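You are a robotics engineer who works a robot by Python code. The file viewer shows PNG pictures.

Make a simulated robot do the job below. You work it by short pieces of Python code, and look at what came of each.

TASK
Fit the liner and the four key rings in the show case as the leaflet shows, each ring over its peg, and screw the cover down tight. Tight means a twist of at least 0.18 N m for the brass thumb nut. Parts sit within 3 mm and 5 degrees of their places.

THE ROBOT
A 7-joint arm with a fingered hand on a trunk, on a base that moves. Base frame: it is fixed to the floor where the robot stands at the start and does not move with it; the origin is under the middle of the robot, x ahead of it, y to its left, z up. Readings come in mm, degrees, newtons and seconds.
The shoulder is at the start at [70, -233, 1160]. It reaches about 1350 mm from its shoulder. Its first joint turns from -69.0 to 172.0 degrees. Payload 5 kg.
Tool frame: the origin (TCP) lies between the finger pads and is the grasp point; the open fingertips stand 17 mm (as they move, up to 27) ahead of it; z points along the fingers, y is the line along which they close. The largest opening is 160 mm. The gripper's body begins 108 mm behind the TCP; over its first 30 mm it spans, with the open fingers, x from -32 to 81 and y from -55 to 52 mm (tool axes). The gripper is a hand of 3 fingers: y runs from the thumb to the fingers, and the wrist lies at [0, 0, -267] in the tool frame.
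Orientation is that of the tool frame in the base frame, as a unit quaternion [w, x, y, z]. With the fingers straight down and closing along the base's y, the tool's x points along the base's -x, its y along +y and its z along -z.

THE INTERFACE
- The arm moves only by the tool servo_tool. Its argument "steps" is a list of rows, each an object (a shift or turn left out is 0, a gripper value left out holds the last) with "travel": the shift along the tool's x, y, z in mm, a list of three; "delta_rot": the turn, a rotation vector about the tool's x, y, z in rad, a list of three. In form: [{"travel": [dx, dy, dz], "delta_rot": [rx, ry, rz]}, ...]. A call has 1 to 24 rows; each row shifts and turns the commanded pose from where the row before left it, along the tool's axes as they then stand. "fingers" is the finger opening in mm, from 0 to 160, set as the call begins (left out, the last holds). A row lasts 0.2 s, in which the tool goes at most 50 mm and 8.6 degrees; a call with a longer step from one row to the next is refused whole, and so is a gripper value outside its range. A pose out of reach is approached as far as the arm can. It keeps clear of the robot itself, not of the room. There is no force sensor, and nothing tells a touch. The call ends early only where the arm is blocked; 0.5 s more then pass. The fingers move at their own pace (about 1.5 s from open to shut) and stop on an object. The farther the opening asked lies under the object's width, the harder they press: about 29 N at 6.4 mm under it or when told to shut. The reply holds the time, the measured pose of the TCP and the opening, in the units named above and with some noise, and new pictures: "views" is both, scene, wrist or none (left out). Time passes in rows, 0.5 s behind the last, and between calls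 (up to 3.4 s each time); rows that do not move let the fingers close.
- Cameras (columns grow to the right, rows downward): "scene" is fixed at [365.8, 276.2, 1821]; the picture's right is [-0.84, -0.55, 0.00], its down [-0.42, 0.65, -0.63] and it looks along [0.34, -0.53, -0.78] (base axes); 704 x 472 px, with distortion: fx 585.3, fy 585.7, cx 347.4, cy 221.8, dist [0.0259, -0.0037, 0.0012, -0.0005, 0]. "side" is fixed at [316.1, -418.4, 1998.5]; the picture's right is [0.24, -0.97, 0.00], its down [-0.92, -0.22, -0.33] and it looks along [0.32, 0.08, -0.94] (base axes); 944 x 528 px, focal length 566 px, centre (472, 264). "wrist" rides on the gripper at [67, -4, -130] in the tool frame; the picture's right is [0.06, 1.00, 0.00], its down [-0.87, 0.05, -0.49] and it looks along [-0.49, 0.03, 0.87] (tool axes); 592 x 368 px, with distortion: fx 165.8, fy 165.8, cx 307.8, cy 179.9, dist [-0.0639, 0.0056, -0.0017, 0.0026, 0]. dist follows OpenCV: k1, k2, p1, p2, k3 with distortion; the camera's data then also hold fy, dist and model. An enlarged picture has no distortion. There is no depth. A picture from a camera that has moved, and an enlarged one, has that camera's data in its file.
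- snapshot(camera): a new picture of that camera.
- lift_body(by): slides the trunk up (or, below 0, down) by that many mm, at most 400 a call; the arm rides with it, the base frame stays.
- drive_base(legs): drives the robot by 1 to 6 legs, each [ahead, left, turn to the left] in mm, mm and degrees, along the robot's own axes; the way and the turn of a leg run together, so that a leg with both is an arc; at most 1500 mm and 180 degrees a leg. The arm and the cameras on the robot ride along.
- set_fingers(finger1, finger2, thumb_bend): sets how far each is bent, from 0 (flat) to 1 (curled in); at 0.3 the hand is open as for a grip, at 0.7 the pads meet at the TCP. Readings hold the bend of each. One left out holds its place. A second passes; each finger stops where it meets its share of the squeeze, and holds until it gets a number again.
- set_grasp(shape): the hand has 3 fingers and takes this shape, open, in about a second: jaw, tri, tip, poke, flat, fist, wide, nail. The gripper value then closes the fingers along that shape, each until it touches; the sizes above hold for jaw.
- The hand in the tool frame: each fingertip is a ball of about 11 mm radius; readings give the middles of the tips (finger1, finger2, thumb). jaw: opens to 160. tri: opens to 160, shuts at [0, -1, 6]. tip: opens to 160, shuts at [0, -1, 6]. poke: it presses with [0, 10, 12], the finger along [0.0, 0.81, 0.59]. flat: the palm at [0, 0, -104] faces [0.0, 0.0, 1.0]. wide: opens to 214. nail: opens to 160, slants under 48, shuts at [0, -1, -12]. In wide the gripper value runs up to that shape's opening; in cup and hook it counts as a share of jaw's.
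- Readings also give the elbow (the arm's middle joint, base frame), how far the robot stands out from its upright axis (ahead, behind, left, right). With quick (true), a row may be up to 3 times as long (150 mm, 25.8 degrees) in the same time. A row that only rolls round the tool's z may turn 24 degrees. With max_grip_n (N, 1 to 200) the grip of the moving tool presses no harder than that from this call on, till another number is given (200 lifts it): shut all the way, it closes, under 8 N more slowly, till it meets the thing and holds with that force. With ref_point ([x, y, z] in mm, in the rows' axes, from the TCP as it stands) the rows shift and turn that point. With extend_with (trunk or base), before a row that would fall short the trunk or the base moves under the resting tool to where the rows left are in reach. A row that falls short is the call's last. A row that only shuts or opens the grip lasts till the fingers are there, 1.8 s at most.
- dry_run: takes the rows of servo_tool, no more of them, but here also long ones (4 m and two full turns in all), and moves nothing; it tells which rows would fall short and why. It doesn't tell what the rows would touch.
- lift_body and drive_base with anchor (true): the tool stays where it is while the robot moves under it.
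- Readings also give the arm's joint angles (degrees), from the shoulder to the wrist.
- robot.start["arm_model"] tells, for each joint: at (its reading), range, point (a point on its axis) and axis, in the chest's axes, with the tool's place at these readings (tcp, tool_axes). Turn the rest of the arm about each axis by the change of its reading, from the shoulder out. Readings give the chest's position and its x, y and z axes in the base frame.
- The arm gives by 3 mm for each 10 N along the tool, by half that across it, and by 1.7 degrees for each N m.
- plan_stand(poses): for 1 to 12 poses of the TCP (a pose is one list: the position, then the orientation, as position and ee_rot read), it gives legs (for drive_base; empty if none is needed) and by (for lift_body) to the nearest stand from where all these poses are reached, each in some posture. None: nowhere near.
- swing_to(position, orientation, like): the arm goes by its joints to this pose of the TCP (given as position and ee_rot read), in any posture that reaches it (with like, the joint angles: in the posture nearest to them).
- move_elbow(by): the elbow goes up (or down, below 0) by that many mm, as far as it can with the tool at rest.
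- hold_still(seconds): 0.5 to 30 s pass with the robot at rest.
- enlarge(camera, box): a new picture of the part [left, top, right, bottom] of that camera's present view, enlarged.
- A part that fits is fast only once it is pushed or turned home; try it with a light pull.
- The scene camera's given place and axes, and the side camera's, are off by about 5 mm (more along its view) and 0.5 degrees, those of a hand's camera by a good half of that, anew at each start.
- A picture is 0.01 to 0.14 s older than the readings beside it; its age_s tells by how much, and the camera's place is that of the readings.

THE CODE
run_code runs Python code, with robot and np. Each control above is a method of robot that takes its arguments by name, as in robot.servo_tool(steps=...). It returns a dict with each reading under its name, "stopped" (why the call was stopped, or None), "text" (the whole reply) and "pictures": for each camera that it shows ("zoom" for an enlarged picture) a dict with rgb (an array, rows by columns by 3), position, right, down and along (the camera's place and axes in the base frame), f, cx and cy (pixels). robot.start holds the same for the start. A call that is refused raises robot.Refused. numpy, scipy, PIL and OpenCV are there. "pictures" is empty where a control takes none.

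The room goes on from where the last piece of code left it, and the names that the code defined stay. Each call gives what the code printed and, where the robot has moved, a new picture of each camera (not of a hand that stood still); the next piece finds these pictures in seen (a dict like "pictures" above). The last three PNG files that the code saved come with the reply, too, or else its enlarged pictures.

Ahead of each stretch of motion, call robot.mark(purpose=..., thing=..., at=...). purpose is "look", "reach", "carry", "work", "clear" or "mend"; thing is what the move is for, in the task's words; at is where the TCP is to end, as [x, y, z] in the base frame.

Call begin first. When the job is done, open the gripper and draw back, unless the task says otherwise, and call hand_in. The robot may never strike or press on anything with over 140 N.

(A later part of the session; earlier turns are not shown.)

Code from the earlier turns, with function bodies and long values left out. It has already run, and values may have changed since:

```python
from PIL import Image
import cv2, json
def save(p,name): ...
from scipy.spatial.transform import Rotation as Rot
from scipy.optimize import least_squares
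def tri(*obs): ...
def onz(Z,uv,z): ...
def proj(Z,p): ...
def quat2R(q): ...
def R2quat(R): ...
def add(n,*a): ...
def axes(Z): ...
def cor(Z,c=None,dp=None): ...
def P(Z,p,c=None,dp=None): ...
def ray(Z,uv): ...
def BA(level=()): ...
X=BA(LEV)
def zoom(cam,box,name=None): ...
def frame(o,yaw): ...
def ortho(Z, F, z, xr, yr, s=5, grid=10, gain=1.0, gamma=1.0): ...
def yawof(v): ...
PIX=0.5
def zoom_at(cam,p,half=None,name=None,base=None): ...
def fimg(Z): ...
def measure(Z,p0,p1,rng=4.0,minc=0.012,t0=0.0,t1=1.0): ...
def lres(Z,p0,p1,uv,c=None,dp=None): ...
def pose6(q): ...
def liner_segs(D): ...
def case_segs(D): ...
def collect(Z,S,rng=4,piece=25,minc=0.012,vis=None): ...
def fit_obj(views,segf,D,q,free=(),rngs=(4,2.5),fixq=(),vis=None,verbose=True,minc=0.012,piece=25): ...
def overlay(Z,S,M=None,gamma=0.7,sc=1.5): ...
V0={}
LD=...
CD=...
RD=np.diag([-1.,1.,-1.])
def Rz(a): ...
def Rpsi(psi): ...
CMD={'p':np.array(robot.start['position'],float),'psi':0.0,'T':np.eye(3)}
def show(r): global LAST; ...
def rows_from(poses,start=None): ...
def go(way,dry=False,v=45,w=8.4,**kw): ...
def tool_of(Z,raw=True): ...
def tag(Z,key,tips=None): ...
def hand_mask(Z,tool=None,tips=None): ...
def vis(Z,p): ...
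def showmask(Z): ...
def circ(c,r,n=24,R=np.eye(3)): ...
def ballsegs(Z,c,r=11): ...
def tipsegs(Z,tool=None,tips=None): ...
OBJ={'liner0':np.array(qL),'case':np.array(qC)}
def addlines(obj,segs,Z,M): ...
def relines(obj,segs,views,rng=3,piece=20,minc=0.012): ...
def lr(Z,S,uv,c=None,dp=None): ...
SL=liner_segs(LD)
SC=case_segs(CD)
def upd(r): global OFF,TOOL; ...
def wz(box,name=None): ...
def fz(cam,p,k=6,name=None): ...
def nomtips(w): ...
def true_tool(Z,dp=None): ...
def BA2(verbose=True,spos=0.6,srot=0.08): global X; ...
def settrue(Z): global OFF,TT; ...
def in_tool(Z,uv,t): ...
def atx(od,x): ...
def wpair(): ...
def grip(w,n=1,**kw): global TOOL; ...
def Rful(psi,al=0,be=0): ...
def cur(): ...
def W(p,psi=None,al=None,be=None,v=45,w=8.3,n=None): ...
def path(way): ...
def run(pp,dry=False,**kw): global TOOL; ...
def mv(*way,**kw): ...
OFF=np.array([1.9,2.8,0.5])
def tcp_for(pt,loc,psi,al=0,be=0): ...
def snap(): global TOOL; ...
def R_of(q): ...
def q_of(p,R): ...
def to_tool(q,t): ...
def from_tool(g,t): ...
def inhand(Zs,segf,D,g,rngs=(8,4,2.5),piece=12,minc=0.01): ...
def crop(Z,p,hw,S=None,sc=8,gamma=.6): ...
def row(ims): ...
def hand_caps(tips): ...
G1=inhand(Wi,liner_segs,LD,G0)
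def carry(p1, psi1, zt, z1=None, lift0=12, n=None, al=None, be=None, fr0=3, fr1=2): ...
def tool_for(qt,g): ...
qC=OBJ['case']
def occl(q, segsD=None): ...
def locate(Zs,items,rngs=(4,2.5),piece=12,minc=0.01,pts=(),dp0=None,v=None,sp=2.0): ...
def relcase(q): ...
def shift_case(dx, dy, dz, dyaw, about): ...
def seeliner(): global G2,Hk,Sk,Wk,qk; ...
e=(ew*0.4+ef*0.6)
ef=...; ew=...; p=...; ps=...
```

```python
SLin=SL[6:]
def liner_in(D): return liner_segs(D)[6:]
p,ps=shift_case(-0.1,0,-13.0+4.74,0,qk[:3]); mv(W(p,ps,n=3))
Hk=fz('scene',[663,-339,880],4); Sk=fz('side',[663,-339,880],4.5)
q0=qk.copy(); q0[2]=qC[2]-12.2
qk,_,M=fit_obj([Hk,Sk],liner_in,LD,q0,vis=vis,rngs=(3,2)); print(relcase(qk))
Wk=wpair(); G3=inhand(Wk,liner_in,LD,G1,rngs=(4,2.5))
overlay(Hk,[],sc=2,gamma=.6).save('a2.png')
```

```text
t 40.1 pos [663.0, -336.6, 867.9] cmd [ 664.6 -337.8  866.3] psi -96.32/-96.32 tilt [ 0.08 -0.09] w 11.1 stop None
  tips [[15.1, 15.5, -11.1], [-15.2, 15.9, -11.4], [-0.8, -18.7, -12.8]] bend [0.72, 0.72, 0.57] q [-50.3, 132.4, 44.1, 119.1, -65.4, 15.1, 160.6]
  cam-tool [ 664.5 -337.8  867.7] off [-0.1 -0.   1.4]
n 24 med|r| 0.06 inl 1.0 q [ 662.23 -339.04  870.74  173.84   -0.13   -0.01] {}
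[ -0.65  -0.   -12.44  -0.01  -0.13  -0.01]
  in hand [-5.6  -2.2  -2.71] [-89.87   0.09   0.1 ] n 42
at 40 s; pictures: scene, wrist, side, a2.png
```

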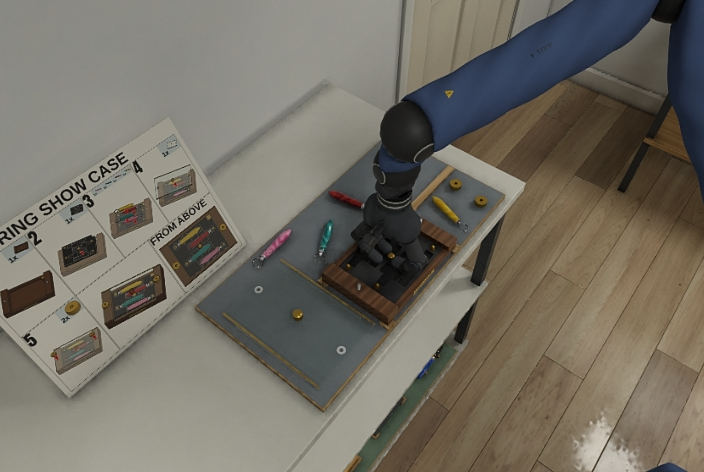

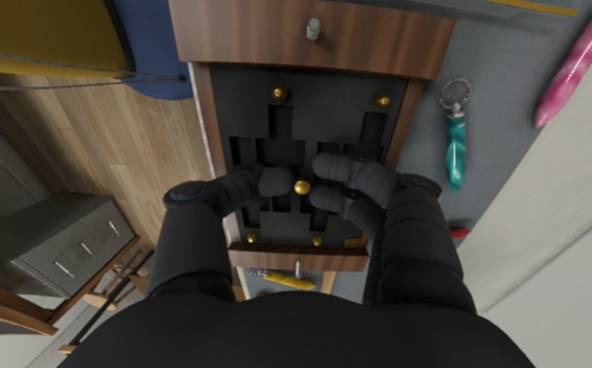

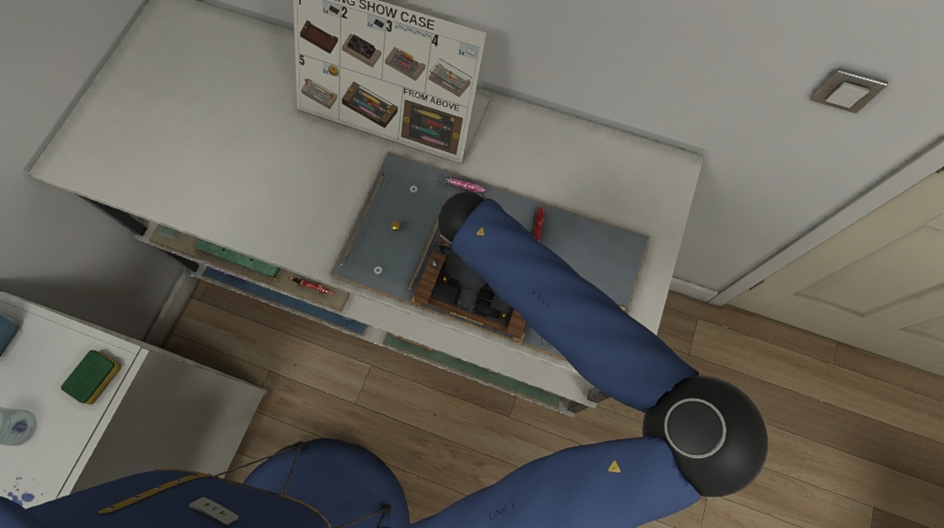

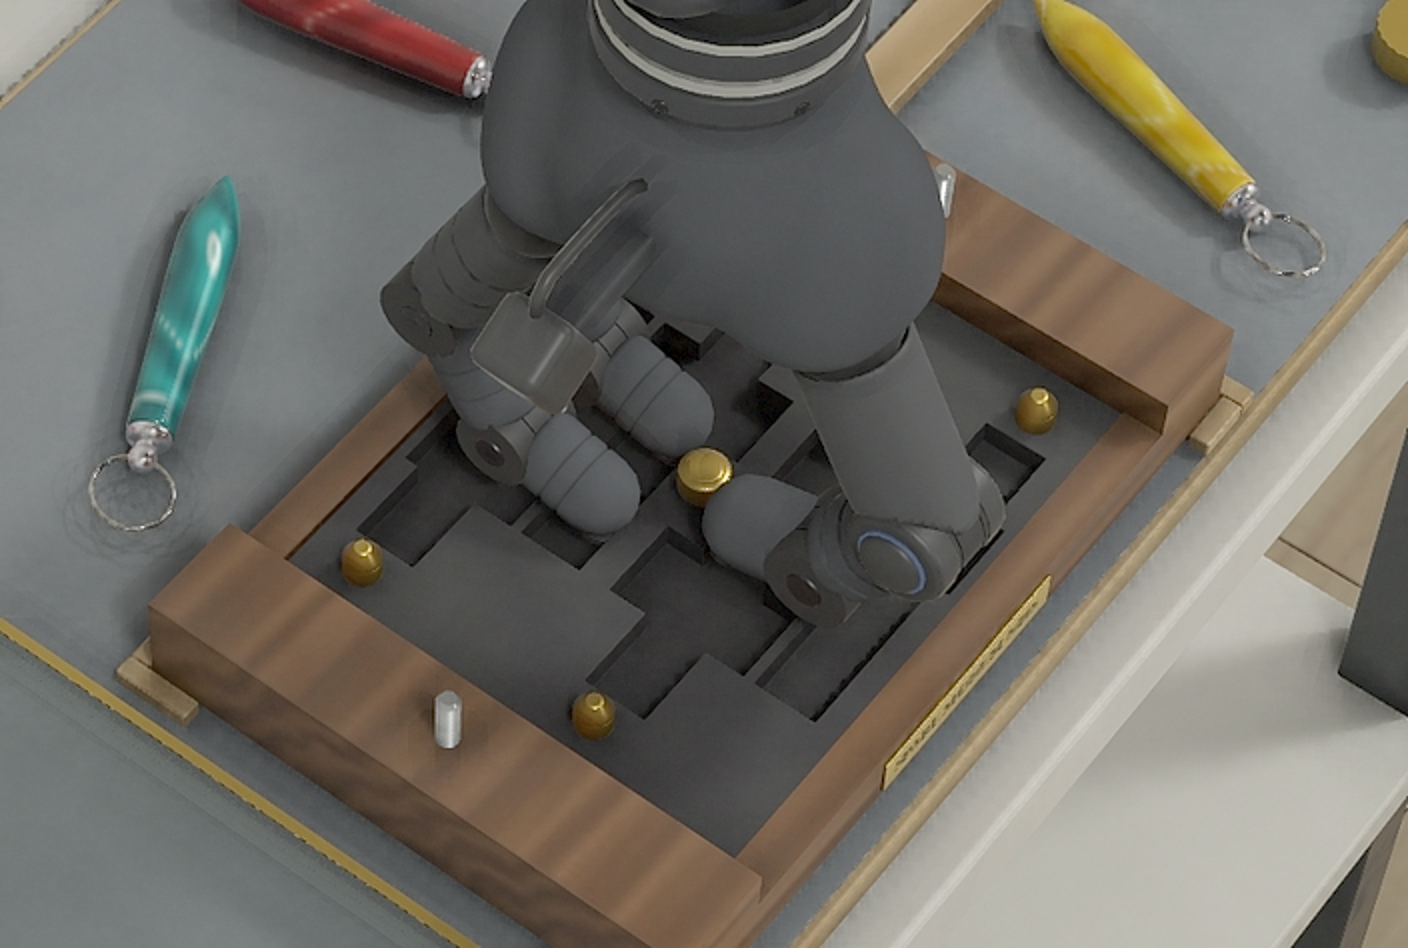

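```python
OBJ['liner']=np.r_[qk[:2],qC[2]-12.35,qk[3]]
KN={'pink':'P','teal':'T','red':'R','yellow':'Y'}
ims=[]
for nm,s in KN.items():
    a,b=X['ring'+s],X['tip'+s]; print(nm,a,b,np.linalg.norm(b-a),yawof(b-a))
    F=frame([a[0],a[1],0],yawof(b-a)+90)
    ims.append(ortho(V0[nm,'side'],F,858.3,(-16,16),(-110,16),9,grid=5,gamma=.7,gain=1.1))
def col(ims):
    I=Image.new('RGB',(max(i.size[0] for i in ims),sum(i.size[1] for i in ims)));y=0
    for i in ims: I.paste(i,(0,y));y+=i.size[1]
    return I
col(ims).save('a1.png')
q=OBJ['liner0'];F=pose6(q)
for pg in ([51.67,70.3,0],):
    pp=F(pg); S=np.concatenate([circ(pp+[0,0,h],r_) for h,r_ in((0,5),(5,5),(11,2.2))])
    row([crop(V0['liner','scene'],pp+[0,0,6],30,S,8),crop(V0['liner','side'],pp+[0,0,6],30,S,8)]).save('a2.png')
for nm,s in KN.items():
    a,b=X['ring'+s],X['tip'+s]; g=a+(b-a)*45/103; g[2]=854.7
    print(nm); mv(W(CMD['p']+OFF+[0,0,50],n=1),W(g+[0,0,60],yawof(b-a),n=1),W(g,n=1),dry=True)
```

```text
pink [ 888.069 -196.139  857.246] [ 881.707 -299.017  859.316] 103.09522094862595 -93.53881148434195
teal [ 789.401 -270.819  857.243] [ 825.615 -367.778  859.521] 103.52612905664796 -69.51967535226527
red [ 770.578 -435.143  857.231] [ 873.159 -427.272  859.381] 102.90507555640309 4.387645346250736
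yellow [ 578.501 -499.132  857.228] [ 673.47  -538.654  859.826] 102.89737509539614 -22.594857698176256
pink
would fall short: row 2, 3 (row 2: joint 1, 2 at its end (1 is at the shoulder); short by 20.0 mm and 0.0 degrees; another posture of the arm reaches the last pose; with extend_with the robot looks for a place from which the rows are in reach)
fingertips at the last pose, as now bent (base frame): [[899.0, -230.0, 865.0], [898.0, -260.0, 865.0], [864.0, -243.0, 867.0]]
teal
every row is in reach
fingertips at the last pose, as now bent (base frame): [[812.0, -297.0, 865.0], [823.0, -325.0, 865.0], [785.0, -323.0, 867.0]]
red
every row is in reach
fingertips at the last pose, as now bent (base frame): [[796.0, -420.0, 865.0], [826.0, -418.0, 865.0], [814.0, -454.0, 867.0]]
yellow
every row is in reach
fingertips at the last pose, as now bent (base frame): [[610.0, -499.0, 865.0], [637.0, -510.0, 865.0], [610.0, -537.0, 867.0]]
at 40 s; pictures: scene, wrist, side, a1.png, a2.png
```

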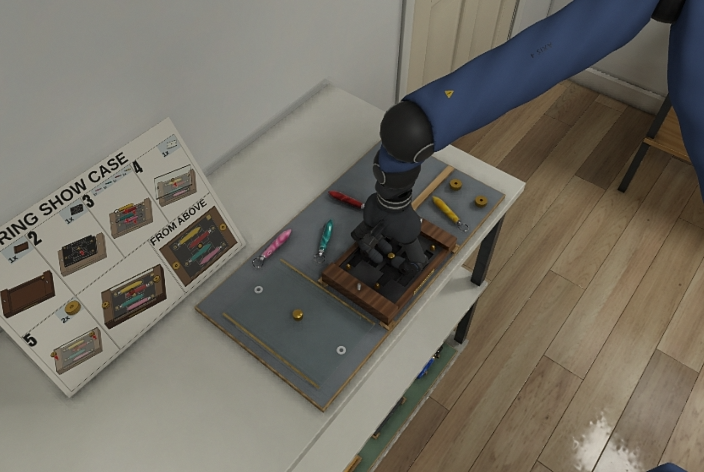

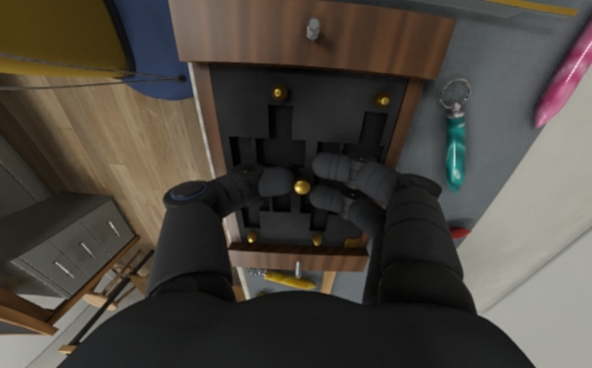

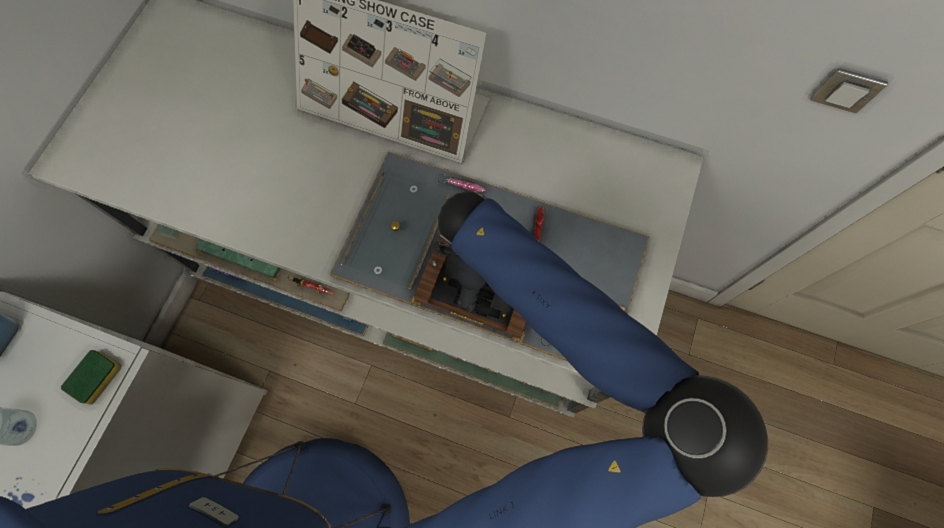

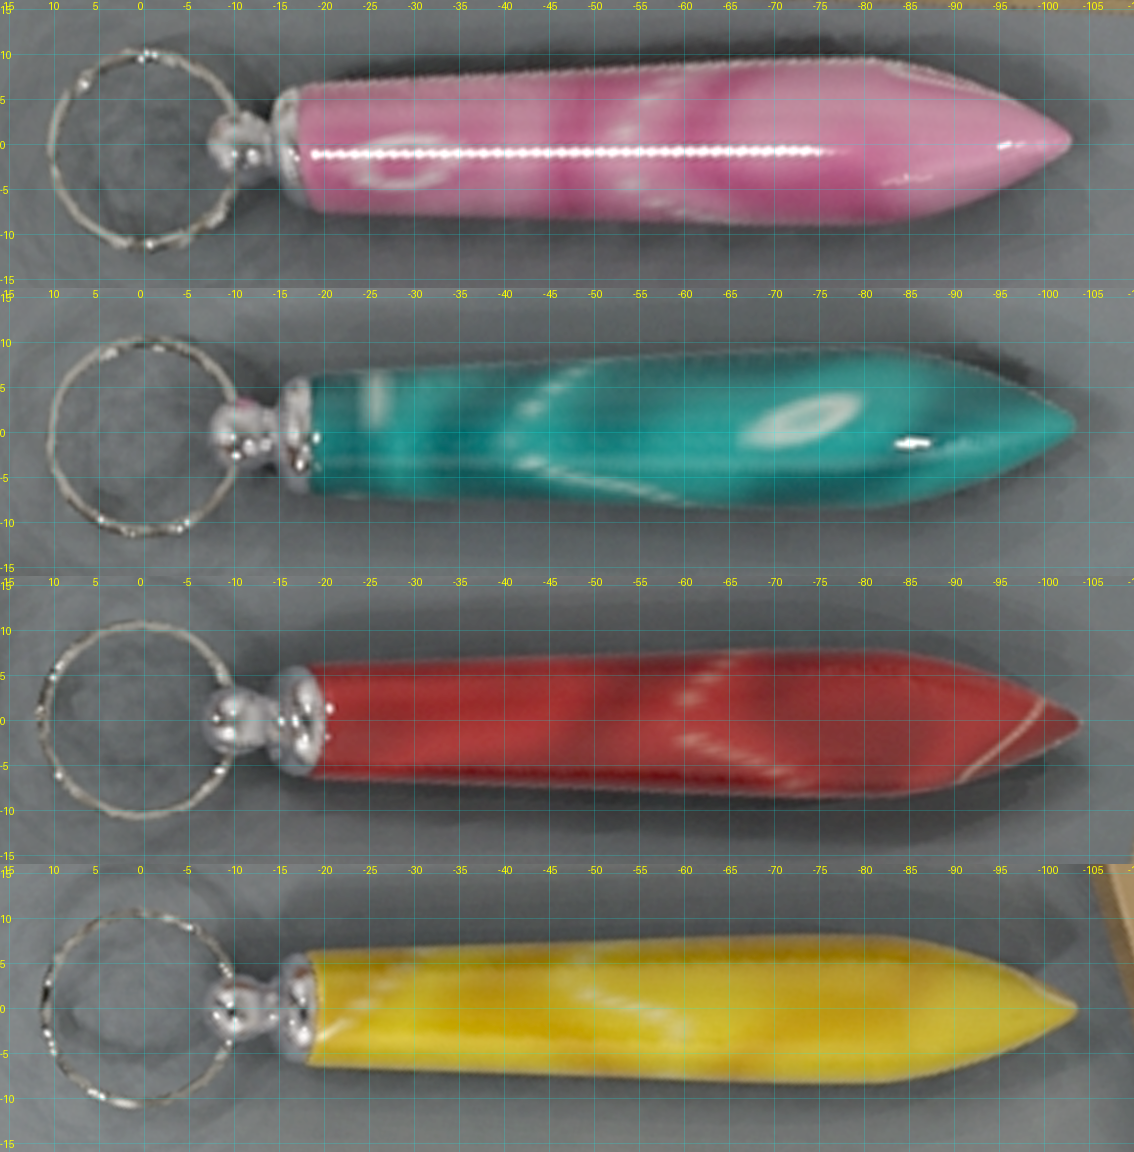

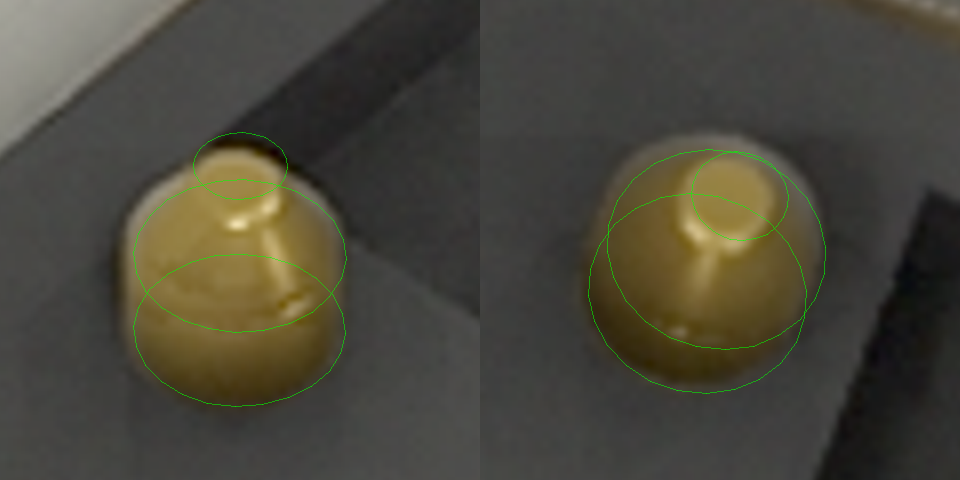

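```python
from scipy.ndimage import gaussian_filter1d
KS=np.array([18.5,40,60,75,80,85,90,95,100,103.3]); KR=np.array([6.1,6.85,7.6,8.1,8.05,7.3,5.8,3.9,1.8,0.3])
def Rk(q): return Rot.from_euler('ZYX',[q[3],-q[4],q[5]],degrees=True).as_matrix()  # yaw, pitch (tip up), roll
def qk_of(p,R):
    e=Rot.from_matrix(R).as_euler('ZYX',degrees=True); return np.r_[p,e[0],-e[1],e[2]]
KSS=np.r_[np.arange(21,81,4.),np.arange(83,101,2.5)]
def ksil(Z,q,s,side,kr=None):
    kr=KR if kr is None else kr
    R=Rk(q); c=q[:3]+s[:,None]*R[:,0]; o=cor(Z)[0]; v=o-c; v/=np.linalg.norm(v,axis=1)[:,None]
    r=np.interp(s,KS,kr); dr=(np.interp(s+.8,KS,kr)-np.interp(s-.8,KS,kr))/1.6
    va=v@R[:,0]; vp=v-va[:,None]*R[:,0]; m=np.linalg.norm(vp,axis=1); vp/=m[:,None]; n=np.cross(R[:,0],vp)
    ct=np.clip(dr*va/m,-.95,.95)
    return c+r[:,None]*(ct[:,None]*vp+(side*np.sqrt(1-ct*ct))[:,None]*n)
def kring(q,t): return q[:3]+10.5*np.c_[np.cos(t),np.sin(t),0*t]@Rk(q).T
def prof(im,a,b,rng):
    L=np.linalg.norm(b-a); d=(b-a)/L; n=np.array([-d[1],d[0]]); ts=np.linspace(0,1,int(L)+2); ss=np.arange(-rng-4,rng+4.01,.25)
    G=a+ts[:,None,None]*(b-a)+ss[None,:,None]*n; H,Wd=im.shape[:2]
    if G.min()<1 or G[...,0].max()>Wd-1 or G[...,1].max()>H-1: return None
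    return ss,n,cv2.remap(im,(G[...,0]-PIX).astype(np.float32),(G[...,1]-PIX).astype(np.float32),cv2.INTER_LINEAR).mean(0)
def chroma(Z):
    if 'C' not in Z:
        f=Z['rgb'].astype(np.float32)/255; Z['C']=(f.max(2)-f.min(2)).astype(np.float32); Z['G']=f.mean(2).astype(np.float32)
    return Z['C']
def kmeas(Z,q,rmm,v=None):
    v=v or vis; C=chroma(Z); E=[];Rg=[]; sc=Z['f']/((q[:3]+40*Rk(q)[:,0]-cor(Z)[0])@cor(Z)[1][:,2]); rng=max(1.5,rmm*sc)
    for side in(1,-1):
        sd=np.full(len(KSS),side); A=ksil(Z,q,KSS-1.2,sd);B=ksil(Z,q,KSS+1.2,sd)
        for s,a,b in zip(KSS,A,B):
            if not(v(Z,a) and v(Z,b)): continue
            ua,ub=P(Z,a),P(Z,b); pr=prof(C,ua,ub,rng)
            if pr is None: continue
            ss,n,y=pr; sg=np.sign((P(Z,q[:3]+s*Rk(q)[:,0])-(ua+ub)/2)@n)
            g=gaussian_filter1d(y,3,order=1)*4*sg; i=np.argmax(np.where(abs(ss)<=rng,g,-9))
            if g[i]>0.012 and g[i]>=g[i-1] and g[i]>=g[i+1]: E.append((s,side,(ua+ub)/2+ss[i]*n))
    for t in np.radians(np.arange(35,326,14.5)):
        a,b=kring(q,np.array([t-.11,t+.11]))
        if not(v(Z,a) and v(Z,b)): continue
        ua,ub=P(Z,a),P(Z,b); pr=prof(Z['G'],ua,ub,rng)
        if pr is None: continue
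        ss,n,y=pr; g=gaussian_filter1d(y,max(2,0.35*sc*4))-gaussian_filter1d(y,max(6,1.2*sc*4)); i=np.argmax(np.where(abs(ss)<=rng,g,-9))
        if g[i]>0.012 and g[i]>=g[i-1] and g[i]>=g[i+1]: Rg.append((t,(ua+ub)/2+ss[i]*n))
    return [np.array(a) for a in zip(*E)] if E else None,[np.array(a) for a in zip(*Rg)] if Rg else None,sc
def lres2(Z,A,B,uv):
    return lr(Z,np.stack([A,B],1),uv)
def kres(Z,q,m,kr=None):
    E,Rg,sc=m; r=[]
    if E: r.append(lres2(Z,ksil(Z,q,E[0]-1.2,E[1],kr),ksil(Z,q,E[0]+1.2,E[1],kr),E[2]))
    if Rg: r.append(lres2(Z,kring(q,Rg[0]-.05),kring(q,Rg[0]+.05),Rg[1]))
    return np.concatenate(r)/max(0.6,0.15*sc) if r else np.zeros(0)
def kfit(Zs,q0,sig=(5,5,5,5,3,5),rmms=(3,1.5,0.9),v=None,name=''):
    q0=np.array(q0,float); q=q0.copy(); sig=np.array(sig,float)
    for rmm in rmms:
        Ms=[kmeas(Z,q,rmm,v) for Z in Zs]
        s=least_squares(lambda x:np.concatenate([kres(Z,x,m) for Z,m in zip(Zs,Ms)]+[(x-q0)/sig]),q,loss='cauchy'); q=s.x
    print('  key',name,q.round(2),'n',[(len(m[0][0]) if m[0] else 0,len(m[1][0]) if m[1] else 0) for m in Ms],'med',np.median(abs(s.fun[:-6])).round(2)); return q
def ksegs(Z,q):
    s=np.r_[KS[0],KSS,103.3]; S=[]
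    for sd in(1,-1):
        p=ksil(Z,q,s,np.full(len(s),sd)); S.append(np.stack([p[:-1],p[1:]],1))
    return np.concatenate(S+[circ(q[:3],10.5,24,Rk(q))])
KEY={}
for nm,s in KN.items():
    a,b=X['ring'+s],X['tip'+s]; KEY[nm]=kfit([V0[nm,'scene'],V0[nm,'side']],np.r_[a,yawof(b-a),1.3,0],name=nm)
col([overlay(V0['red',c_],ksegs(V0['red',c_],KEY['red']),sc=1.5) for c_ in('scene','side')]).save('a1.png')
```

```text
key pink [ 888.06 -196.16  857.15  -94.62    3.09    0.29] n [(46, 21), (41, 21)] med 0.58
  key teal [ 789.79 -271.11  856.97  -69.87    2.3     0.04] n [(42, 21), (43, 21)] med 0.53
  key red [ 770.85 -435.23  856.93    4.38    2.07   -0.06] n [(46, 21), (46, 21)] med 0.58
  key yellow [ 578.71 -499.4   856.33  -22.44    2.51    0.18] n [(46, 16), (46, 14)] med 0.69
at 40 s; pictures: a1.png
```

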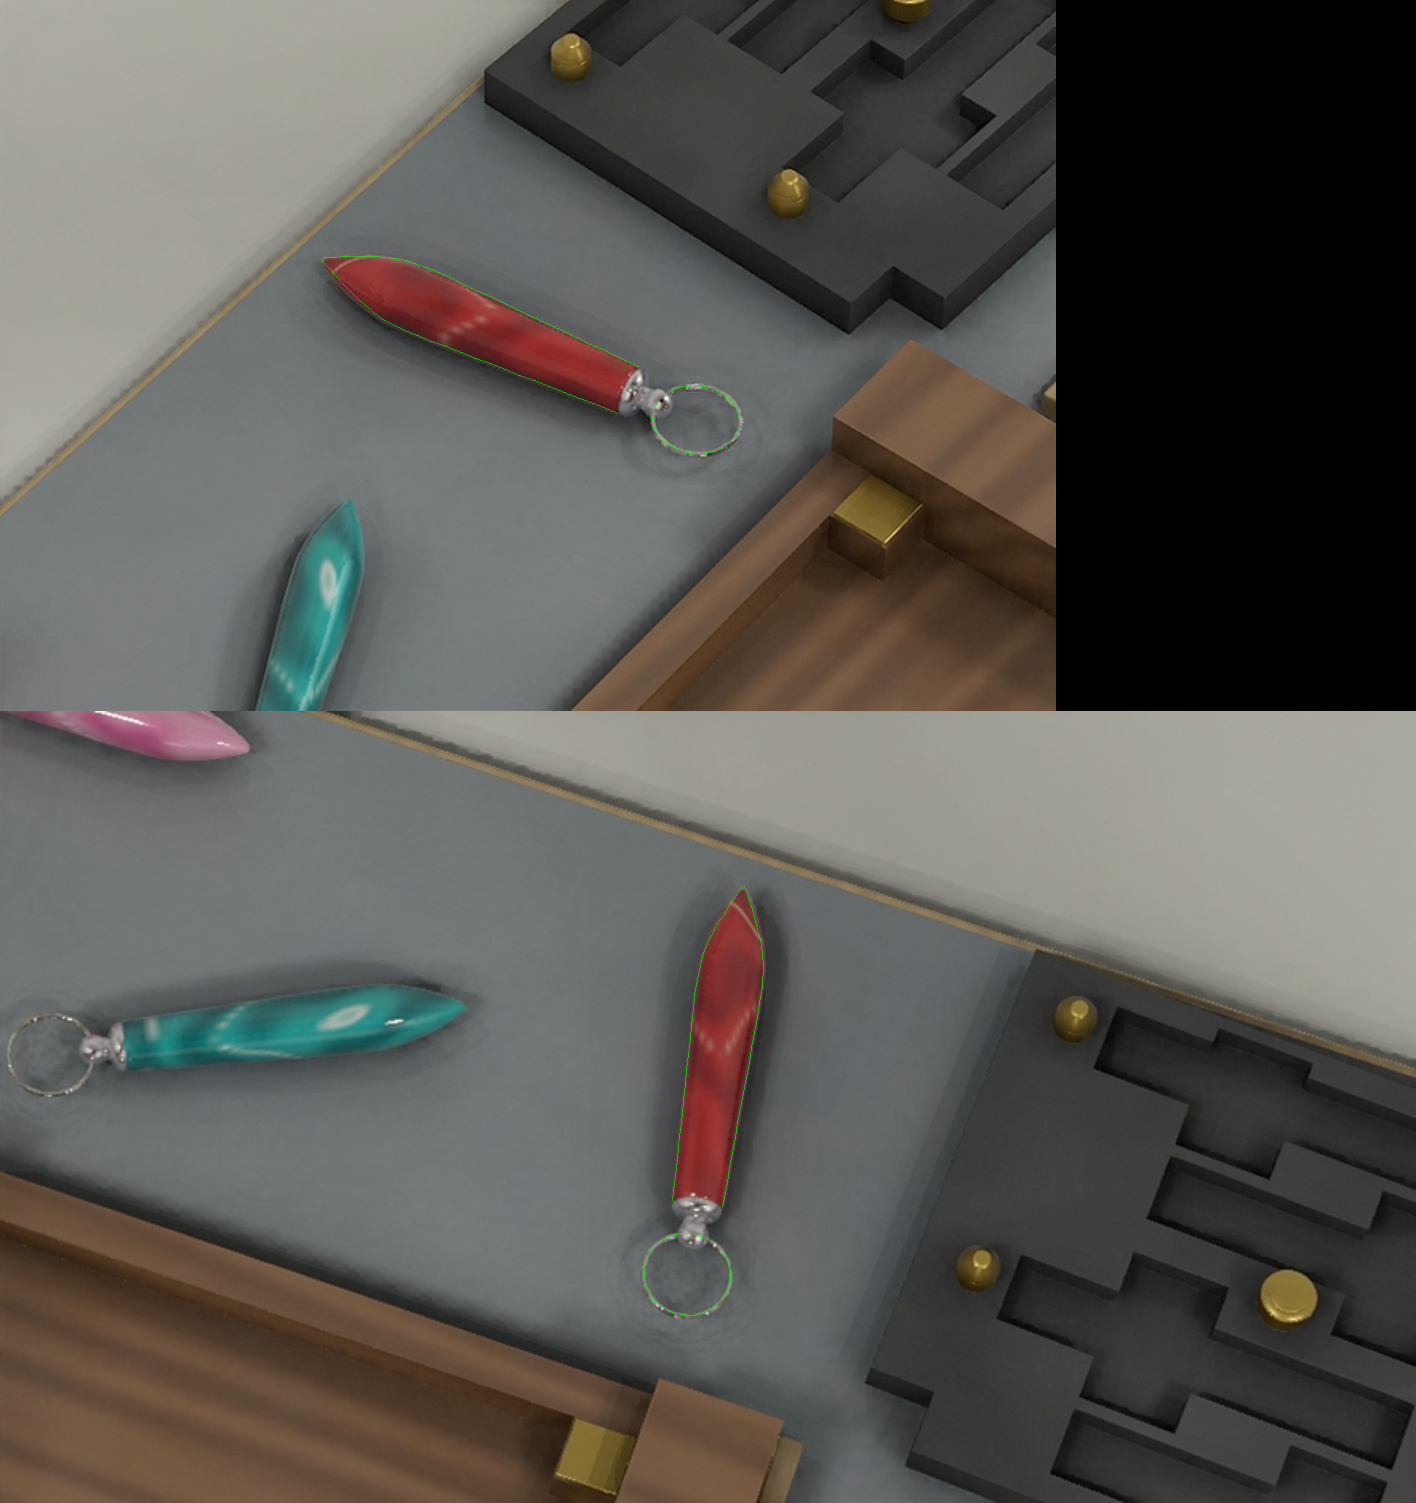

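```python
def kmeas(Z,q,rmm,v=None):
    v=v or vis; C=chroma(Z); E=[];Rg=[]; sc=Z['f']/((q[:3]+40*Rk(q)[:,0]-cor(Z)[0])@cor(Z)[1][:,2]); rng=max(1.5,rmm*sc)
    for side in(1,-1):
        sd=np.full(len(KSS),side); A=ksil(Z,q,KSS-1.2,sd);B=ksil(Z,q,KSS+1.2,sd)
        for s,a,b in zip(KSS,A,B):
            if not(v(Z,a) and v(Z,b)): continue
            ua,ub=P(Z,a),P(Z,b); pr=prof(C if rmm>1 else fimg(Z),ua,ub,rng)
            if pr is None: continue
            ss,n,y=pr; sg=np.sign((P(Z,q[:3]+s*Rk(q)[:,0])-(ua+ub)/2)@n)
            g=gaussian_filter1d(y,3,order=1,axis=0)*4
            g=g*sg if rmm>1 else np.linalg.norm(g,axis=1)
            i=np.argmax(np.where(abs(ss)<=rng,g,-9))
            if g[i]>0.012 and g[i]>=g[i-1] and g[i]>=g[i+1]: E.append((s,side,(ua+ub)/2+ss[i]*n))
    for t in np.radians(np.arange(35,326,14.5)):
        a,b=kring(q,np.array([t-.11,t+.11]))
        if not(v(Z,a) and v(Z,b)): continue
        ua,ub=P(Z,a),P(Z,b); pr=prof(Z['G'],ua,ub,rng)
        if pr is None: continue
        ss,n,y=pr; g=gaussian_filter1d(y,max(2,0.35*sc*4))-gaussian_filter1d(y,max(6,1.2*sc*4)); i=np.argmax(np.where(abs(ss)<=rng,g,-9))
        if g[i]>0.012 and g[i]>=g[i-1] and g[i]>=g[i+1]: Rg.append((t,(ua+ub)/2+ss[i]*n))
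    return [np.array(a) for a in zip(*E)] if E else None,[np.array(a) for a in zip(*Rg)] if Rg else None,sc
for nm,s in KN.items():
    a,b=X['ring'+s],X['tip'+s]; KEY[nm]=kfit([V0[nm,'scene'],V0[nm,'side']],np.r_[a,yawof(b-a),1.5,0],rmms=(0.95,0.9),name=nm)
MAT=851.2
def keygrip(nm,s=36,flip=False,h=4.0):
    q=KEY[nm]; g=q[:3]+s*Rk(q)[:,0]; psi=q[3]+(180 if flip else 0)
    p=g+Rpsi(psi)@np.array([0,1.3,0]); p[2]=MAT+h; return p,psi
p,psi=keygrip('red',35.5); print(p,psi)
robot.mark(purpose='clear',thing='liner',at=(CMD['p']+OFF+[0,0,25]).tolist())
mv(W(None),W(CMD['p']+OFF+[0,0,8]),W(CMD['p']+OFF+[0,0,25]),fingers=22)
robot.mark(purpose='reach',thing='red key ring',at=p.tolist())
run(carry(p+[0,0,20],psi,915,lift0=0,fr0=2,fr1=3))
```

```text
key pink [ 887.98 -196.08  857.5   -95.09    3.97    0.67] n [(46, 21), (37, 21)] med 0.96
  key teal [ 789.74 -271.02  857.09  -69.55    2.27    0.33] n [(46, 21), (38, 21)] med 0.69
  key red [ 770.76 -435.26  857.01    4.05    1.29   -0.13] n [(45, 21), (42, 21)] med 0.61
  key yellow [ 578.64 -499.35  856.15  -22.28    2.78    1.21] n [(44, 15), (41, 14)] med 1.07
[ 806.067 -431.452  855.2  ] 4.052744632695019
t 42.0 pos [662.4, -337.8, 892.2] cmd [ 664.6 -337.8  891.3] psi -96.16/-96.32 tilt [ 0.08 -0.09] w 23.9 stop None
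  tips [[15.0, 22.0, -11.6], [-14.9, 22.5, -12.0], [-1.0, -23.8, -13.2]] bend [0.7, 0.7, 0.55] q [-48.8, 132.0, 45.4, 119.1, -67.3, 16.8, 160.2]
  cam-tool [ 663.8 -335.9  891.7] off [-0.8  1.9  0.4]
t 44.9 pos [803.1, -435.6, 874.5] cmd [ 804.8 -435.5  873.5] psi 3.78/4.05 tilt [-0.11 -0.  ] w 22.4 stop None
  tips [[14.9, 20.8, -12.1], [-14.9, 22.5, -12.0], [-0.3, -23.2, -12.2]] bend [0.7, 0.7, 0.55] q [-49.4, 140.7, 30.3, 96.4, -56.0, 26.5, 45.1]
  cam-tool [ 805.1 -432.7  874.6] off [0.3 2.8 1.1]
at 45 s; pictures: scene, wrist, side
```

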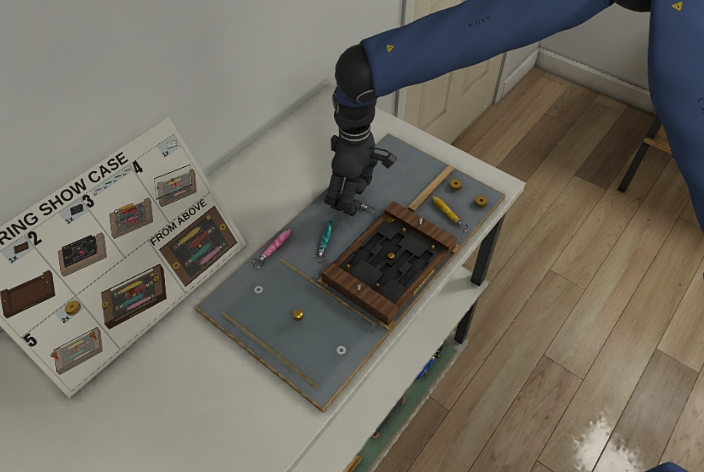

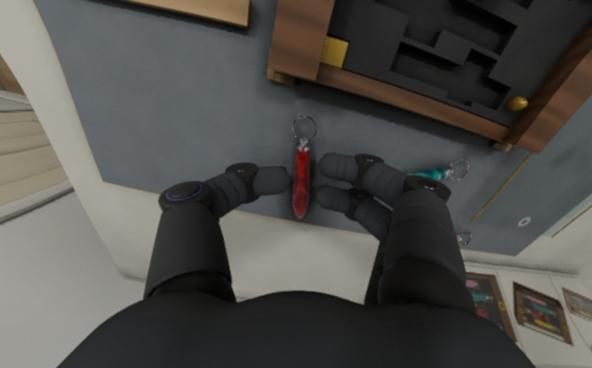

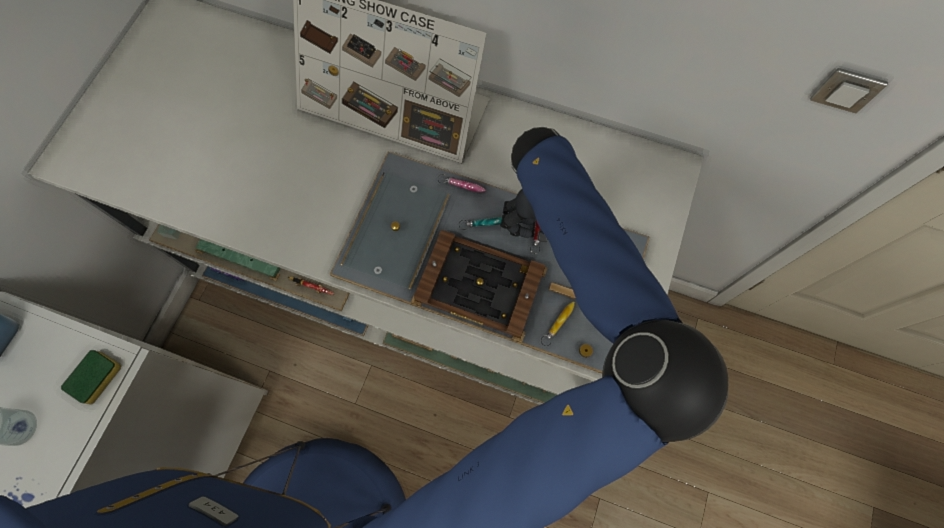

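```python
_km=kmeas
def kmeas(Z,q,rmm,v=None): return _km(Z,q,max(rmm,1.01),v)
for nm,s in KN.items():
    a,b=X['ring'+s],X['tip'+s]; KEY[nm]=np.r_[a[:2],857.0,yawof(b-a),1.5,0]
Hl=fz('scene',[663,-339,875],4.5); Sl=fz('side',[663,-339,875],6)
ql,_,M=fit_obj([Hl,Sl],liner_in,LD,np.r_[OBJ['liner'],0,0],vis=vis,rngs=(3,2)); print(relcase(ql))
fit_obj([Hl,Sl],case_segs,CD,qC,vis=vis,rngs=(2,),fixq=(2,))
OBJ['liner']=ql[:4].copy()
overlay(Sl,pose6(ql)(SLin),sc=1.5,gamma=.6).save('a2.png')
SCtop=SC[[0,1,2,3,5,6,7,8]]
def wfull(): return wz([150,0,560,255])
Wl=[wfull(),wz([245,100,365,225])]
locate(Wl,[(qC,SCtop),(OBJ['liner'],SLin)],dp0=np.r_[CMD['p']+OFF-TOOL[0],0,0,0],rngs=(4,2.5))
kq=kfit(Wl[1:],KEY['red'],sig=(3,3,.3,2,.2,.5),name='red'); print(KEY['red'])
print(TT[1].T@(kq[:3]+35.5*Rk(kq)[:,0]-TT[0]))
overlay(Wl[1],np.r_[ksegs(Wl[1],kq),tipsegs(Wl[1],TT)],sc=2,gamma=.6).save('a1.png')
```

```text
n 72 med|r| 0.08 inl 1.0 q [ 662.4  -339.11  870.82  173.88   -0.11    0.08] {}
[ -0.48  -0.06 -12.36   0.03  -0.11   0.08]
n 80 med|r| 0.11 inl 1.0 q [ 662.8  -339.1   883.18   -6.14] {}
  locate n 42 med 0.13 inl 0.95 dp [ 1.59  2.06 -0.7 ] [-0.02  0.04 -0.06]
  TRUE [ 806.6  -430.78  873.81] psi 3.78 tilt [-0.08  0.02] OFF [1.75 4.75 0.3 ]
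  key red [ 770.77 -436.48  857.      3.99    2.14   -0.01] n [(43, 16)] med 0.67
[ 770.578 -435.143  857.       4.388    1.5      0.   ]
[ 0.631 -3.202 15.485]
at 45 s; pictures: a2.png, a1.png
```

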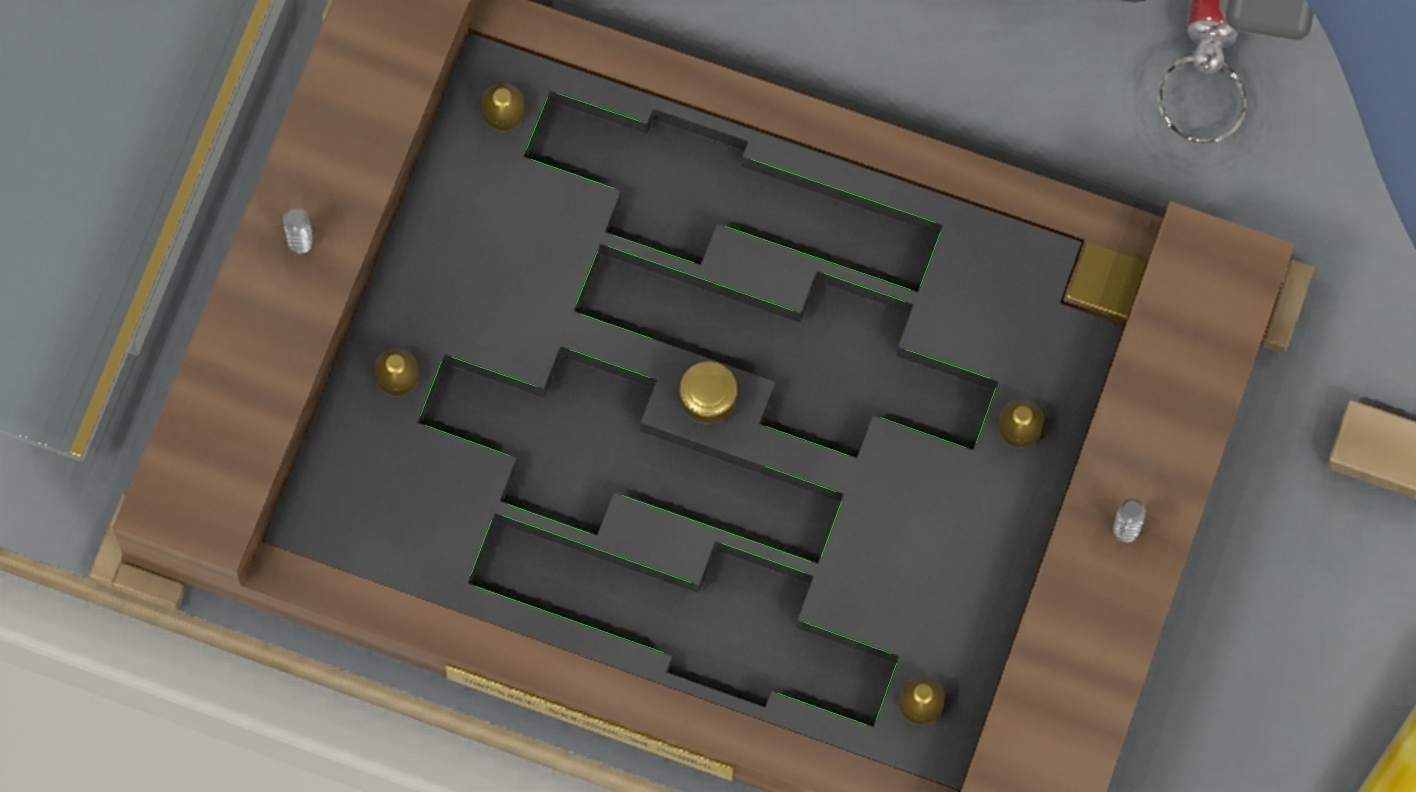

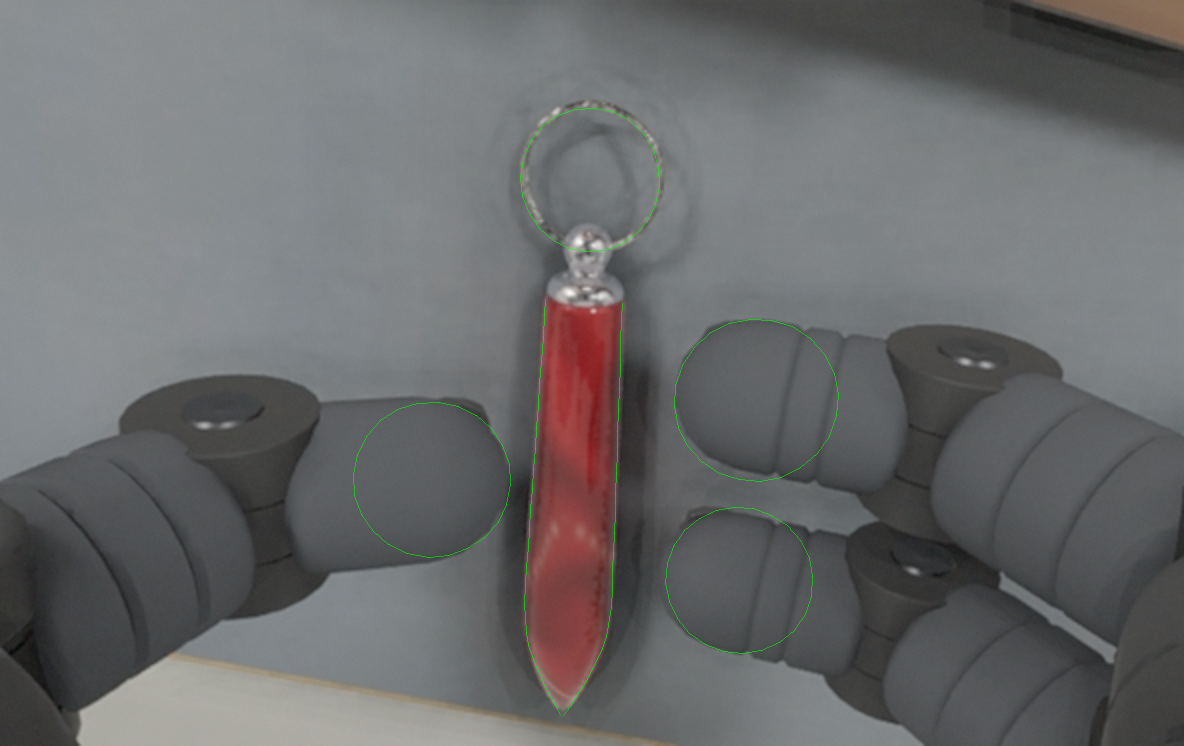

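```python
KEY['red'][:2]=kq[:2]; KEY['red'][3]=kq[3]
p,psi=keygrip('red',35.5,h=3.8); p+=Rpsi(psi)@np.array([0,-0.3,0])
mv(W(p+[0,0,9],psi+0.25),W(p,n=2))
def kin(Zs,g,sig=(3,3,2,3,3,3),name='',rmms=(3,1.5,1.0)):
    for Z in Zs: Z.pop('dp',None)
    t=Zs[0]['tool']; q=kfit(Zs,qk_of(t[0]+t[1]@g[0],t[1]@g[1]),sig=sig,name=name,rmms=rmms)
    g=(t[1].T@(q[:3]-t[0]),t[1].T@Rk(q)); e=Rot.from_matrix(RD@g[1]).as_euler('ZYX',degrees=True)
    print('  in hand: ring',g[0].round(2),'s36',(g[0]+36*g[1][:,0]).round(2),'yaw,pitch,roll',(e*[1,-1,1]).round(2)); return g
def kg(q,t): return t[1].T@(q[:3]-t[0]),t[1].T@Rk(q)
def kw(g,t): return qk_of(t[0]+t[1]@g[0],t[1]@g[1])
def wkey(): return wz([240,95,370,240])
Wm=wkey(); gk=kin([Wm],kg(KEY['red'],(p,Rpsi(psi))),sig=(3,3,1,2,.2,.5))
overlay(Wm,ksegs(Wm,kw(gk,TOOL)),sc=2,gamma=.6).save('a1.png')
grip(0,max_grip_n=6)
Wm=wkey(); gk=kin([Wm],gk,sig=(3,3,1,2,.5,3))
overlay(Wm,ksegs(Wm,kw(gk,TOOL)),sc=2,gamma=.6).save('a2.png')
Hm=fz('scene',p,6,'a3.png')
```

```text
t 45.9 pos [801.8, -436.6, 856.4] cmd [ 804.4 -437.8  854.7] psi 4.24/4.24 tilt [-0.23  0.11] w 22.4 stop None
  tips [[14.9, 20.8, -12.1], [-14.9, 22.5, -12.0], [-0.3, -23.2, -12.2]] bend [0.7, 0.7, 0.55] q [-50.9, 140.1, 30.7, 96.3, -55.6, 25.4, 44.5]
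  cam-tool [ 805.1 -437.1  856. ] off [0.7 0.7 1.3]
  key  [ 770.2  -440.34  858.39    4.21    1.83    0.17] n [(38, 11)] med 0.69
  in hand: ring [35.03 -0.67 -2.33] s36 [-0.95 -0.7  -3.54] yaw,pitch,roll [-0.06  1.93  0.01]
t 47.2 pos [801.8, -436.3, 856.7] cmd [ 804.4 -437.8  854.7] psi 4.24/4.24 tilt [-0.23  0.11] w 5.7 stop None
  tips [[14.1, 11.9, -11.2], [-14.9, 12.9, -11.8], [0.6, -15.5, -12.9]] bend [0.74, 0.73, 0.59] q [-50.9, 140.2, 30.7, 96.3, -55.6, 25.4, 44.6]
  key  [ 769.18 -441.6   858.96    3.98    2.21    2.57] n [(27, 17)] med 0.78
  in hand: ring [36.2  -2.16 -2.59] s36 [ 0.23 -2.34 -4.03] yaw,pitch,roll [-0.28  2.29  2.39]
at 47 s; pictures: scene, wrist, side, a1.png, a2.png, a3.png
```

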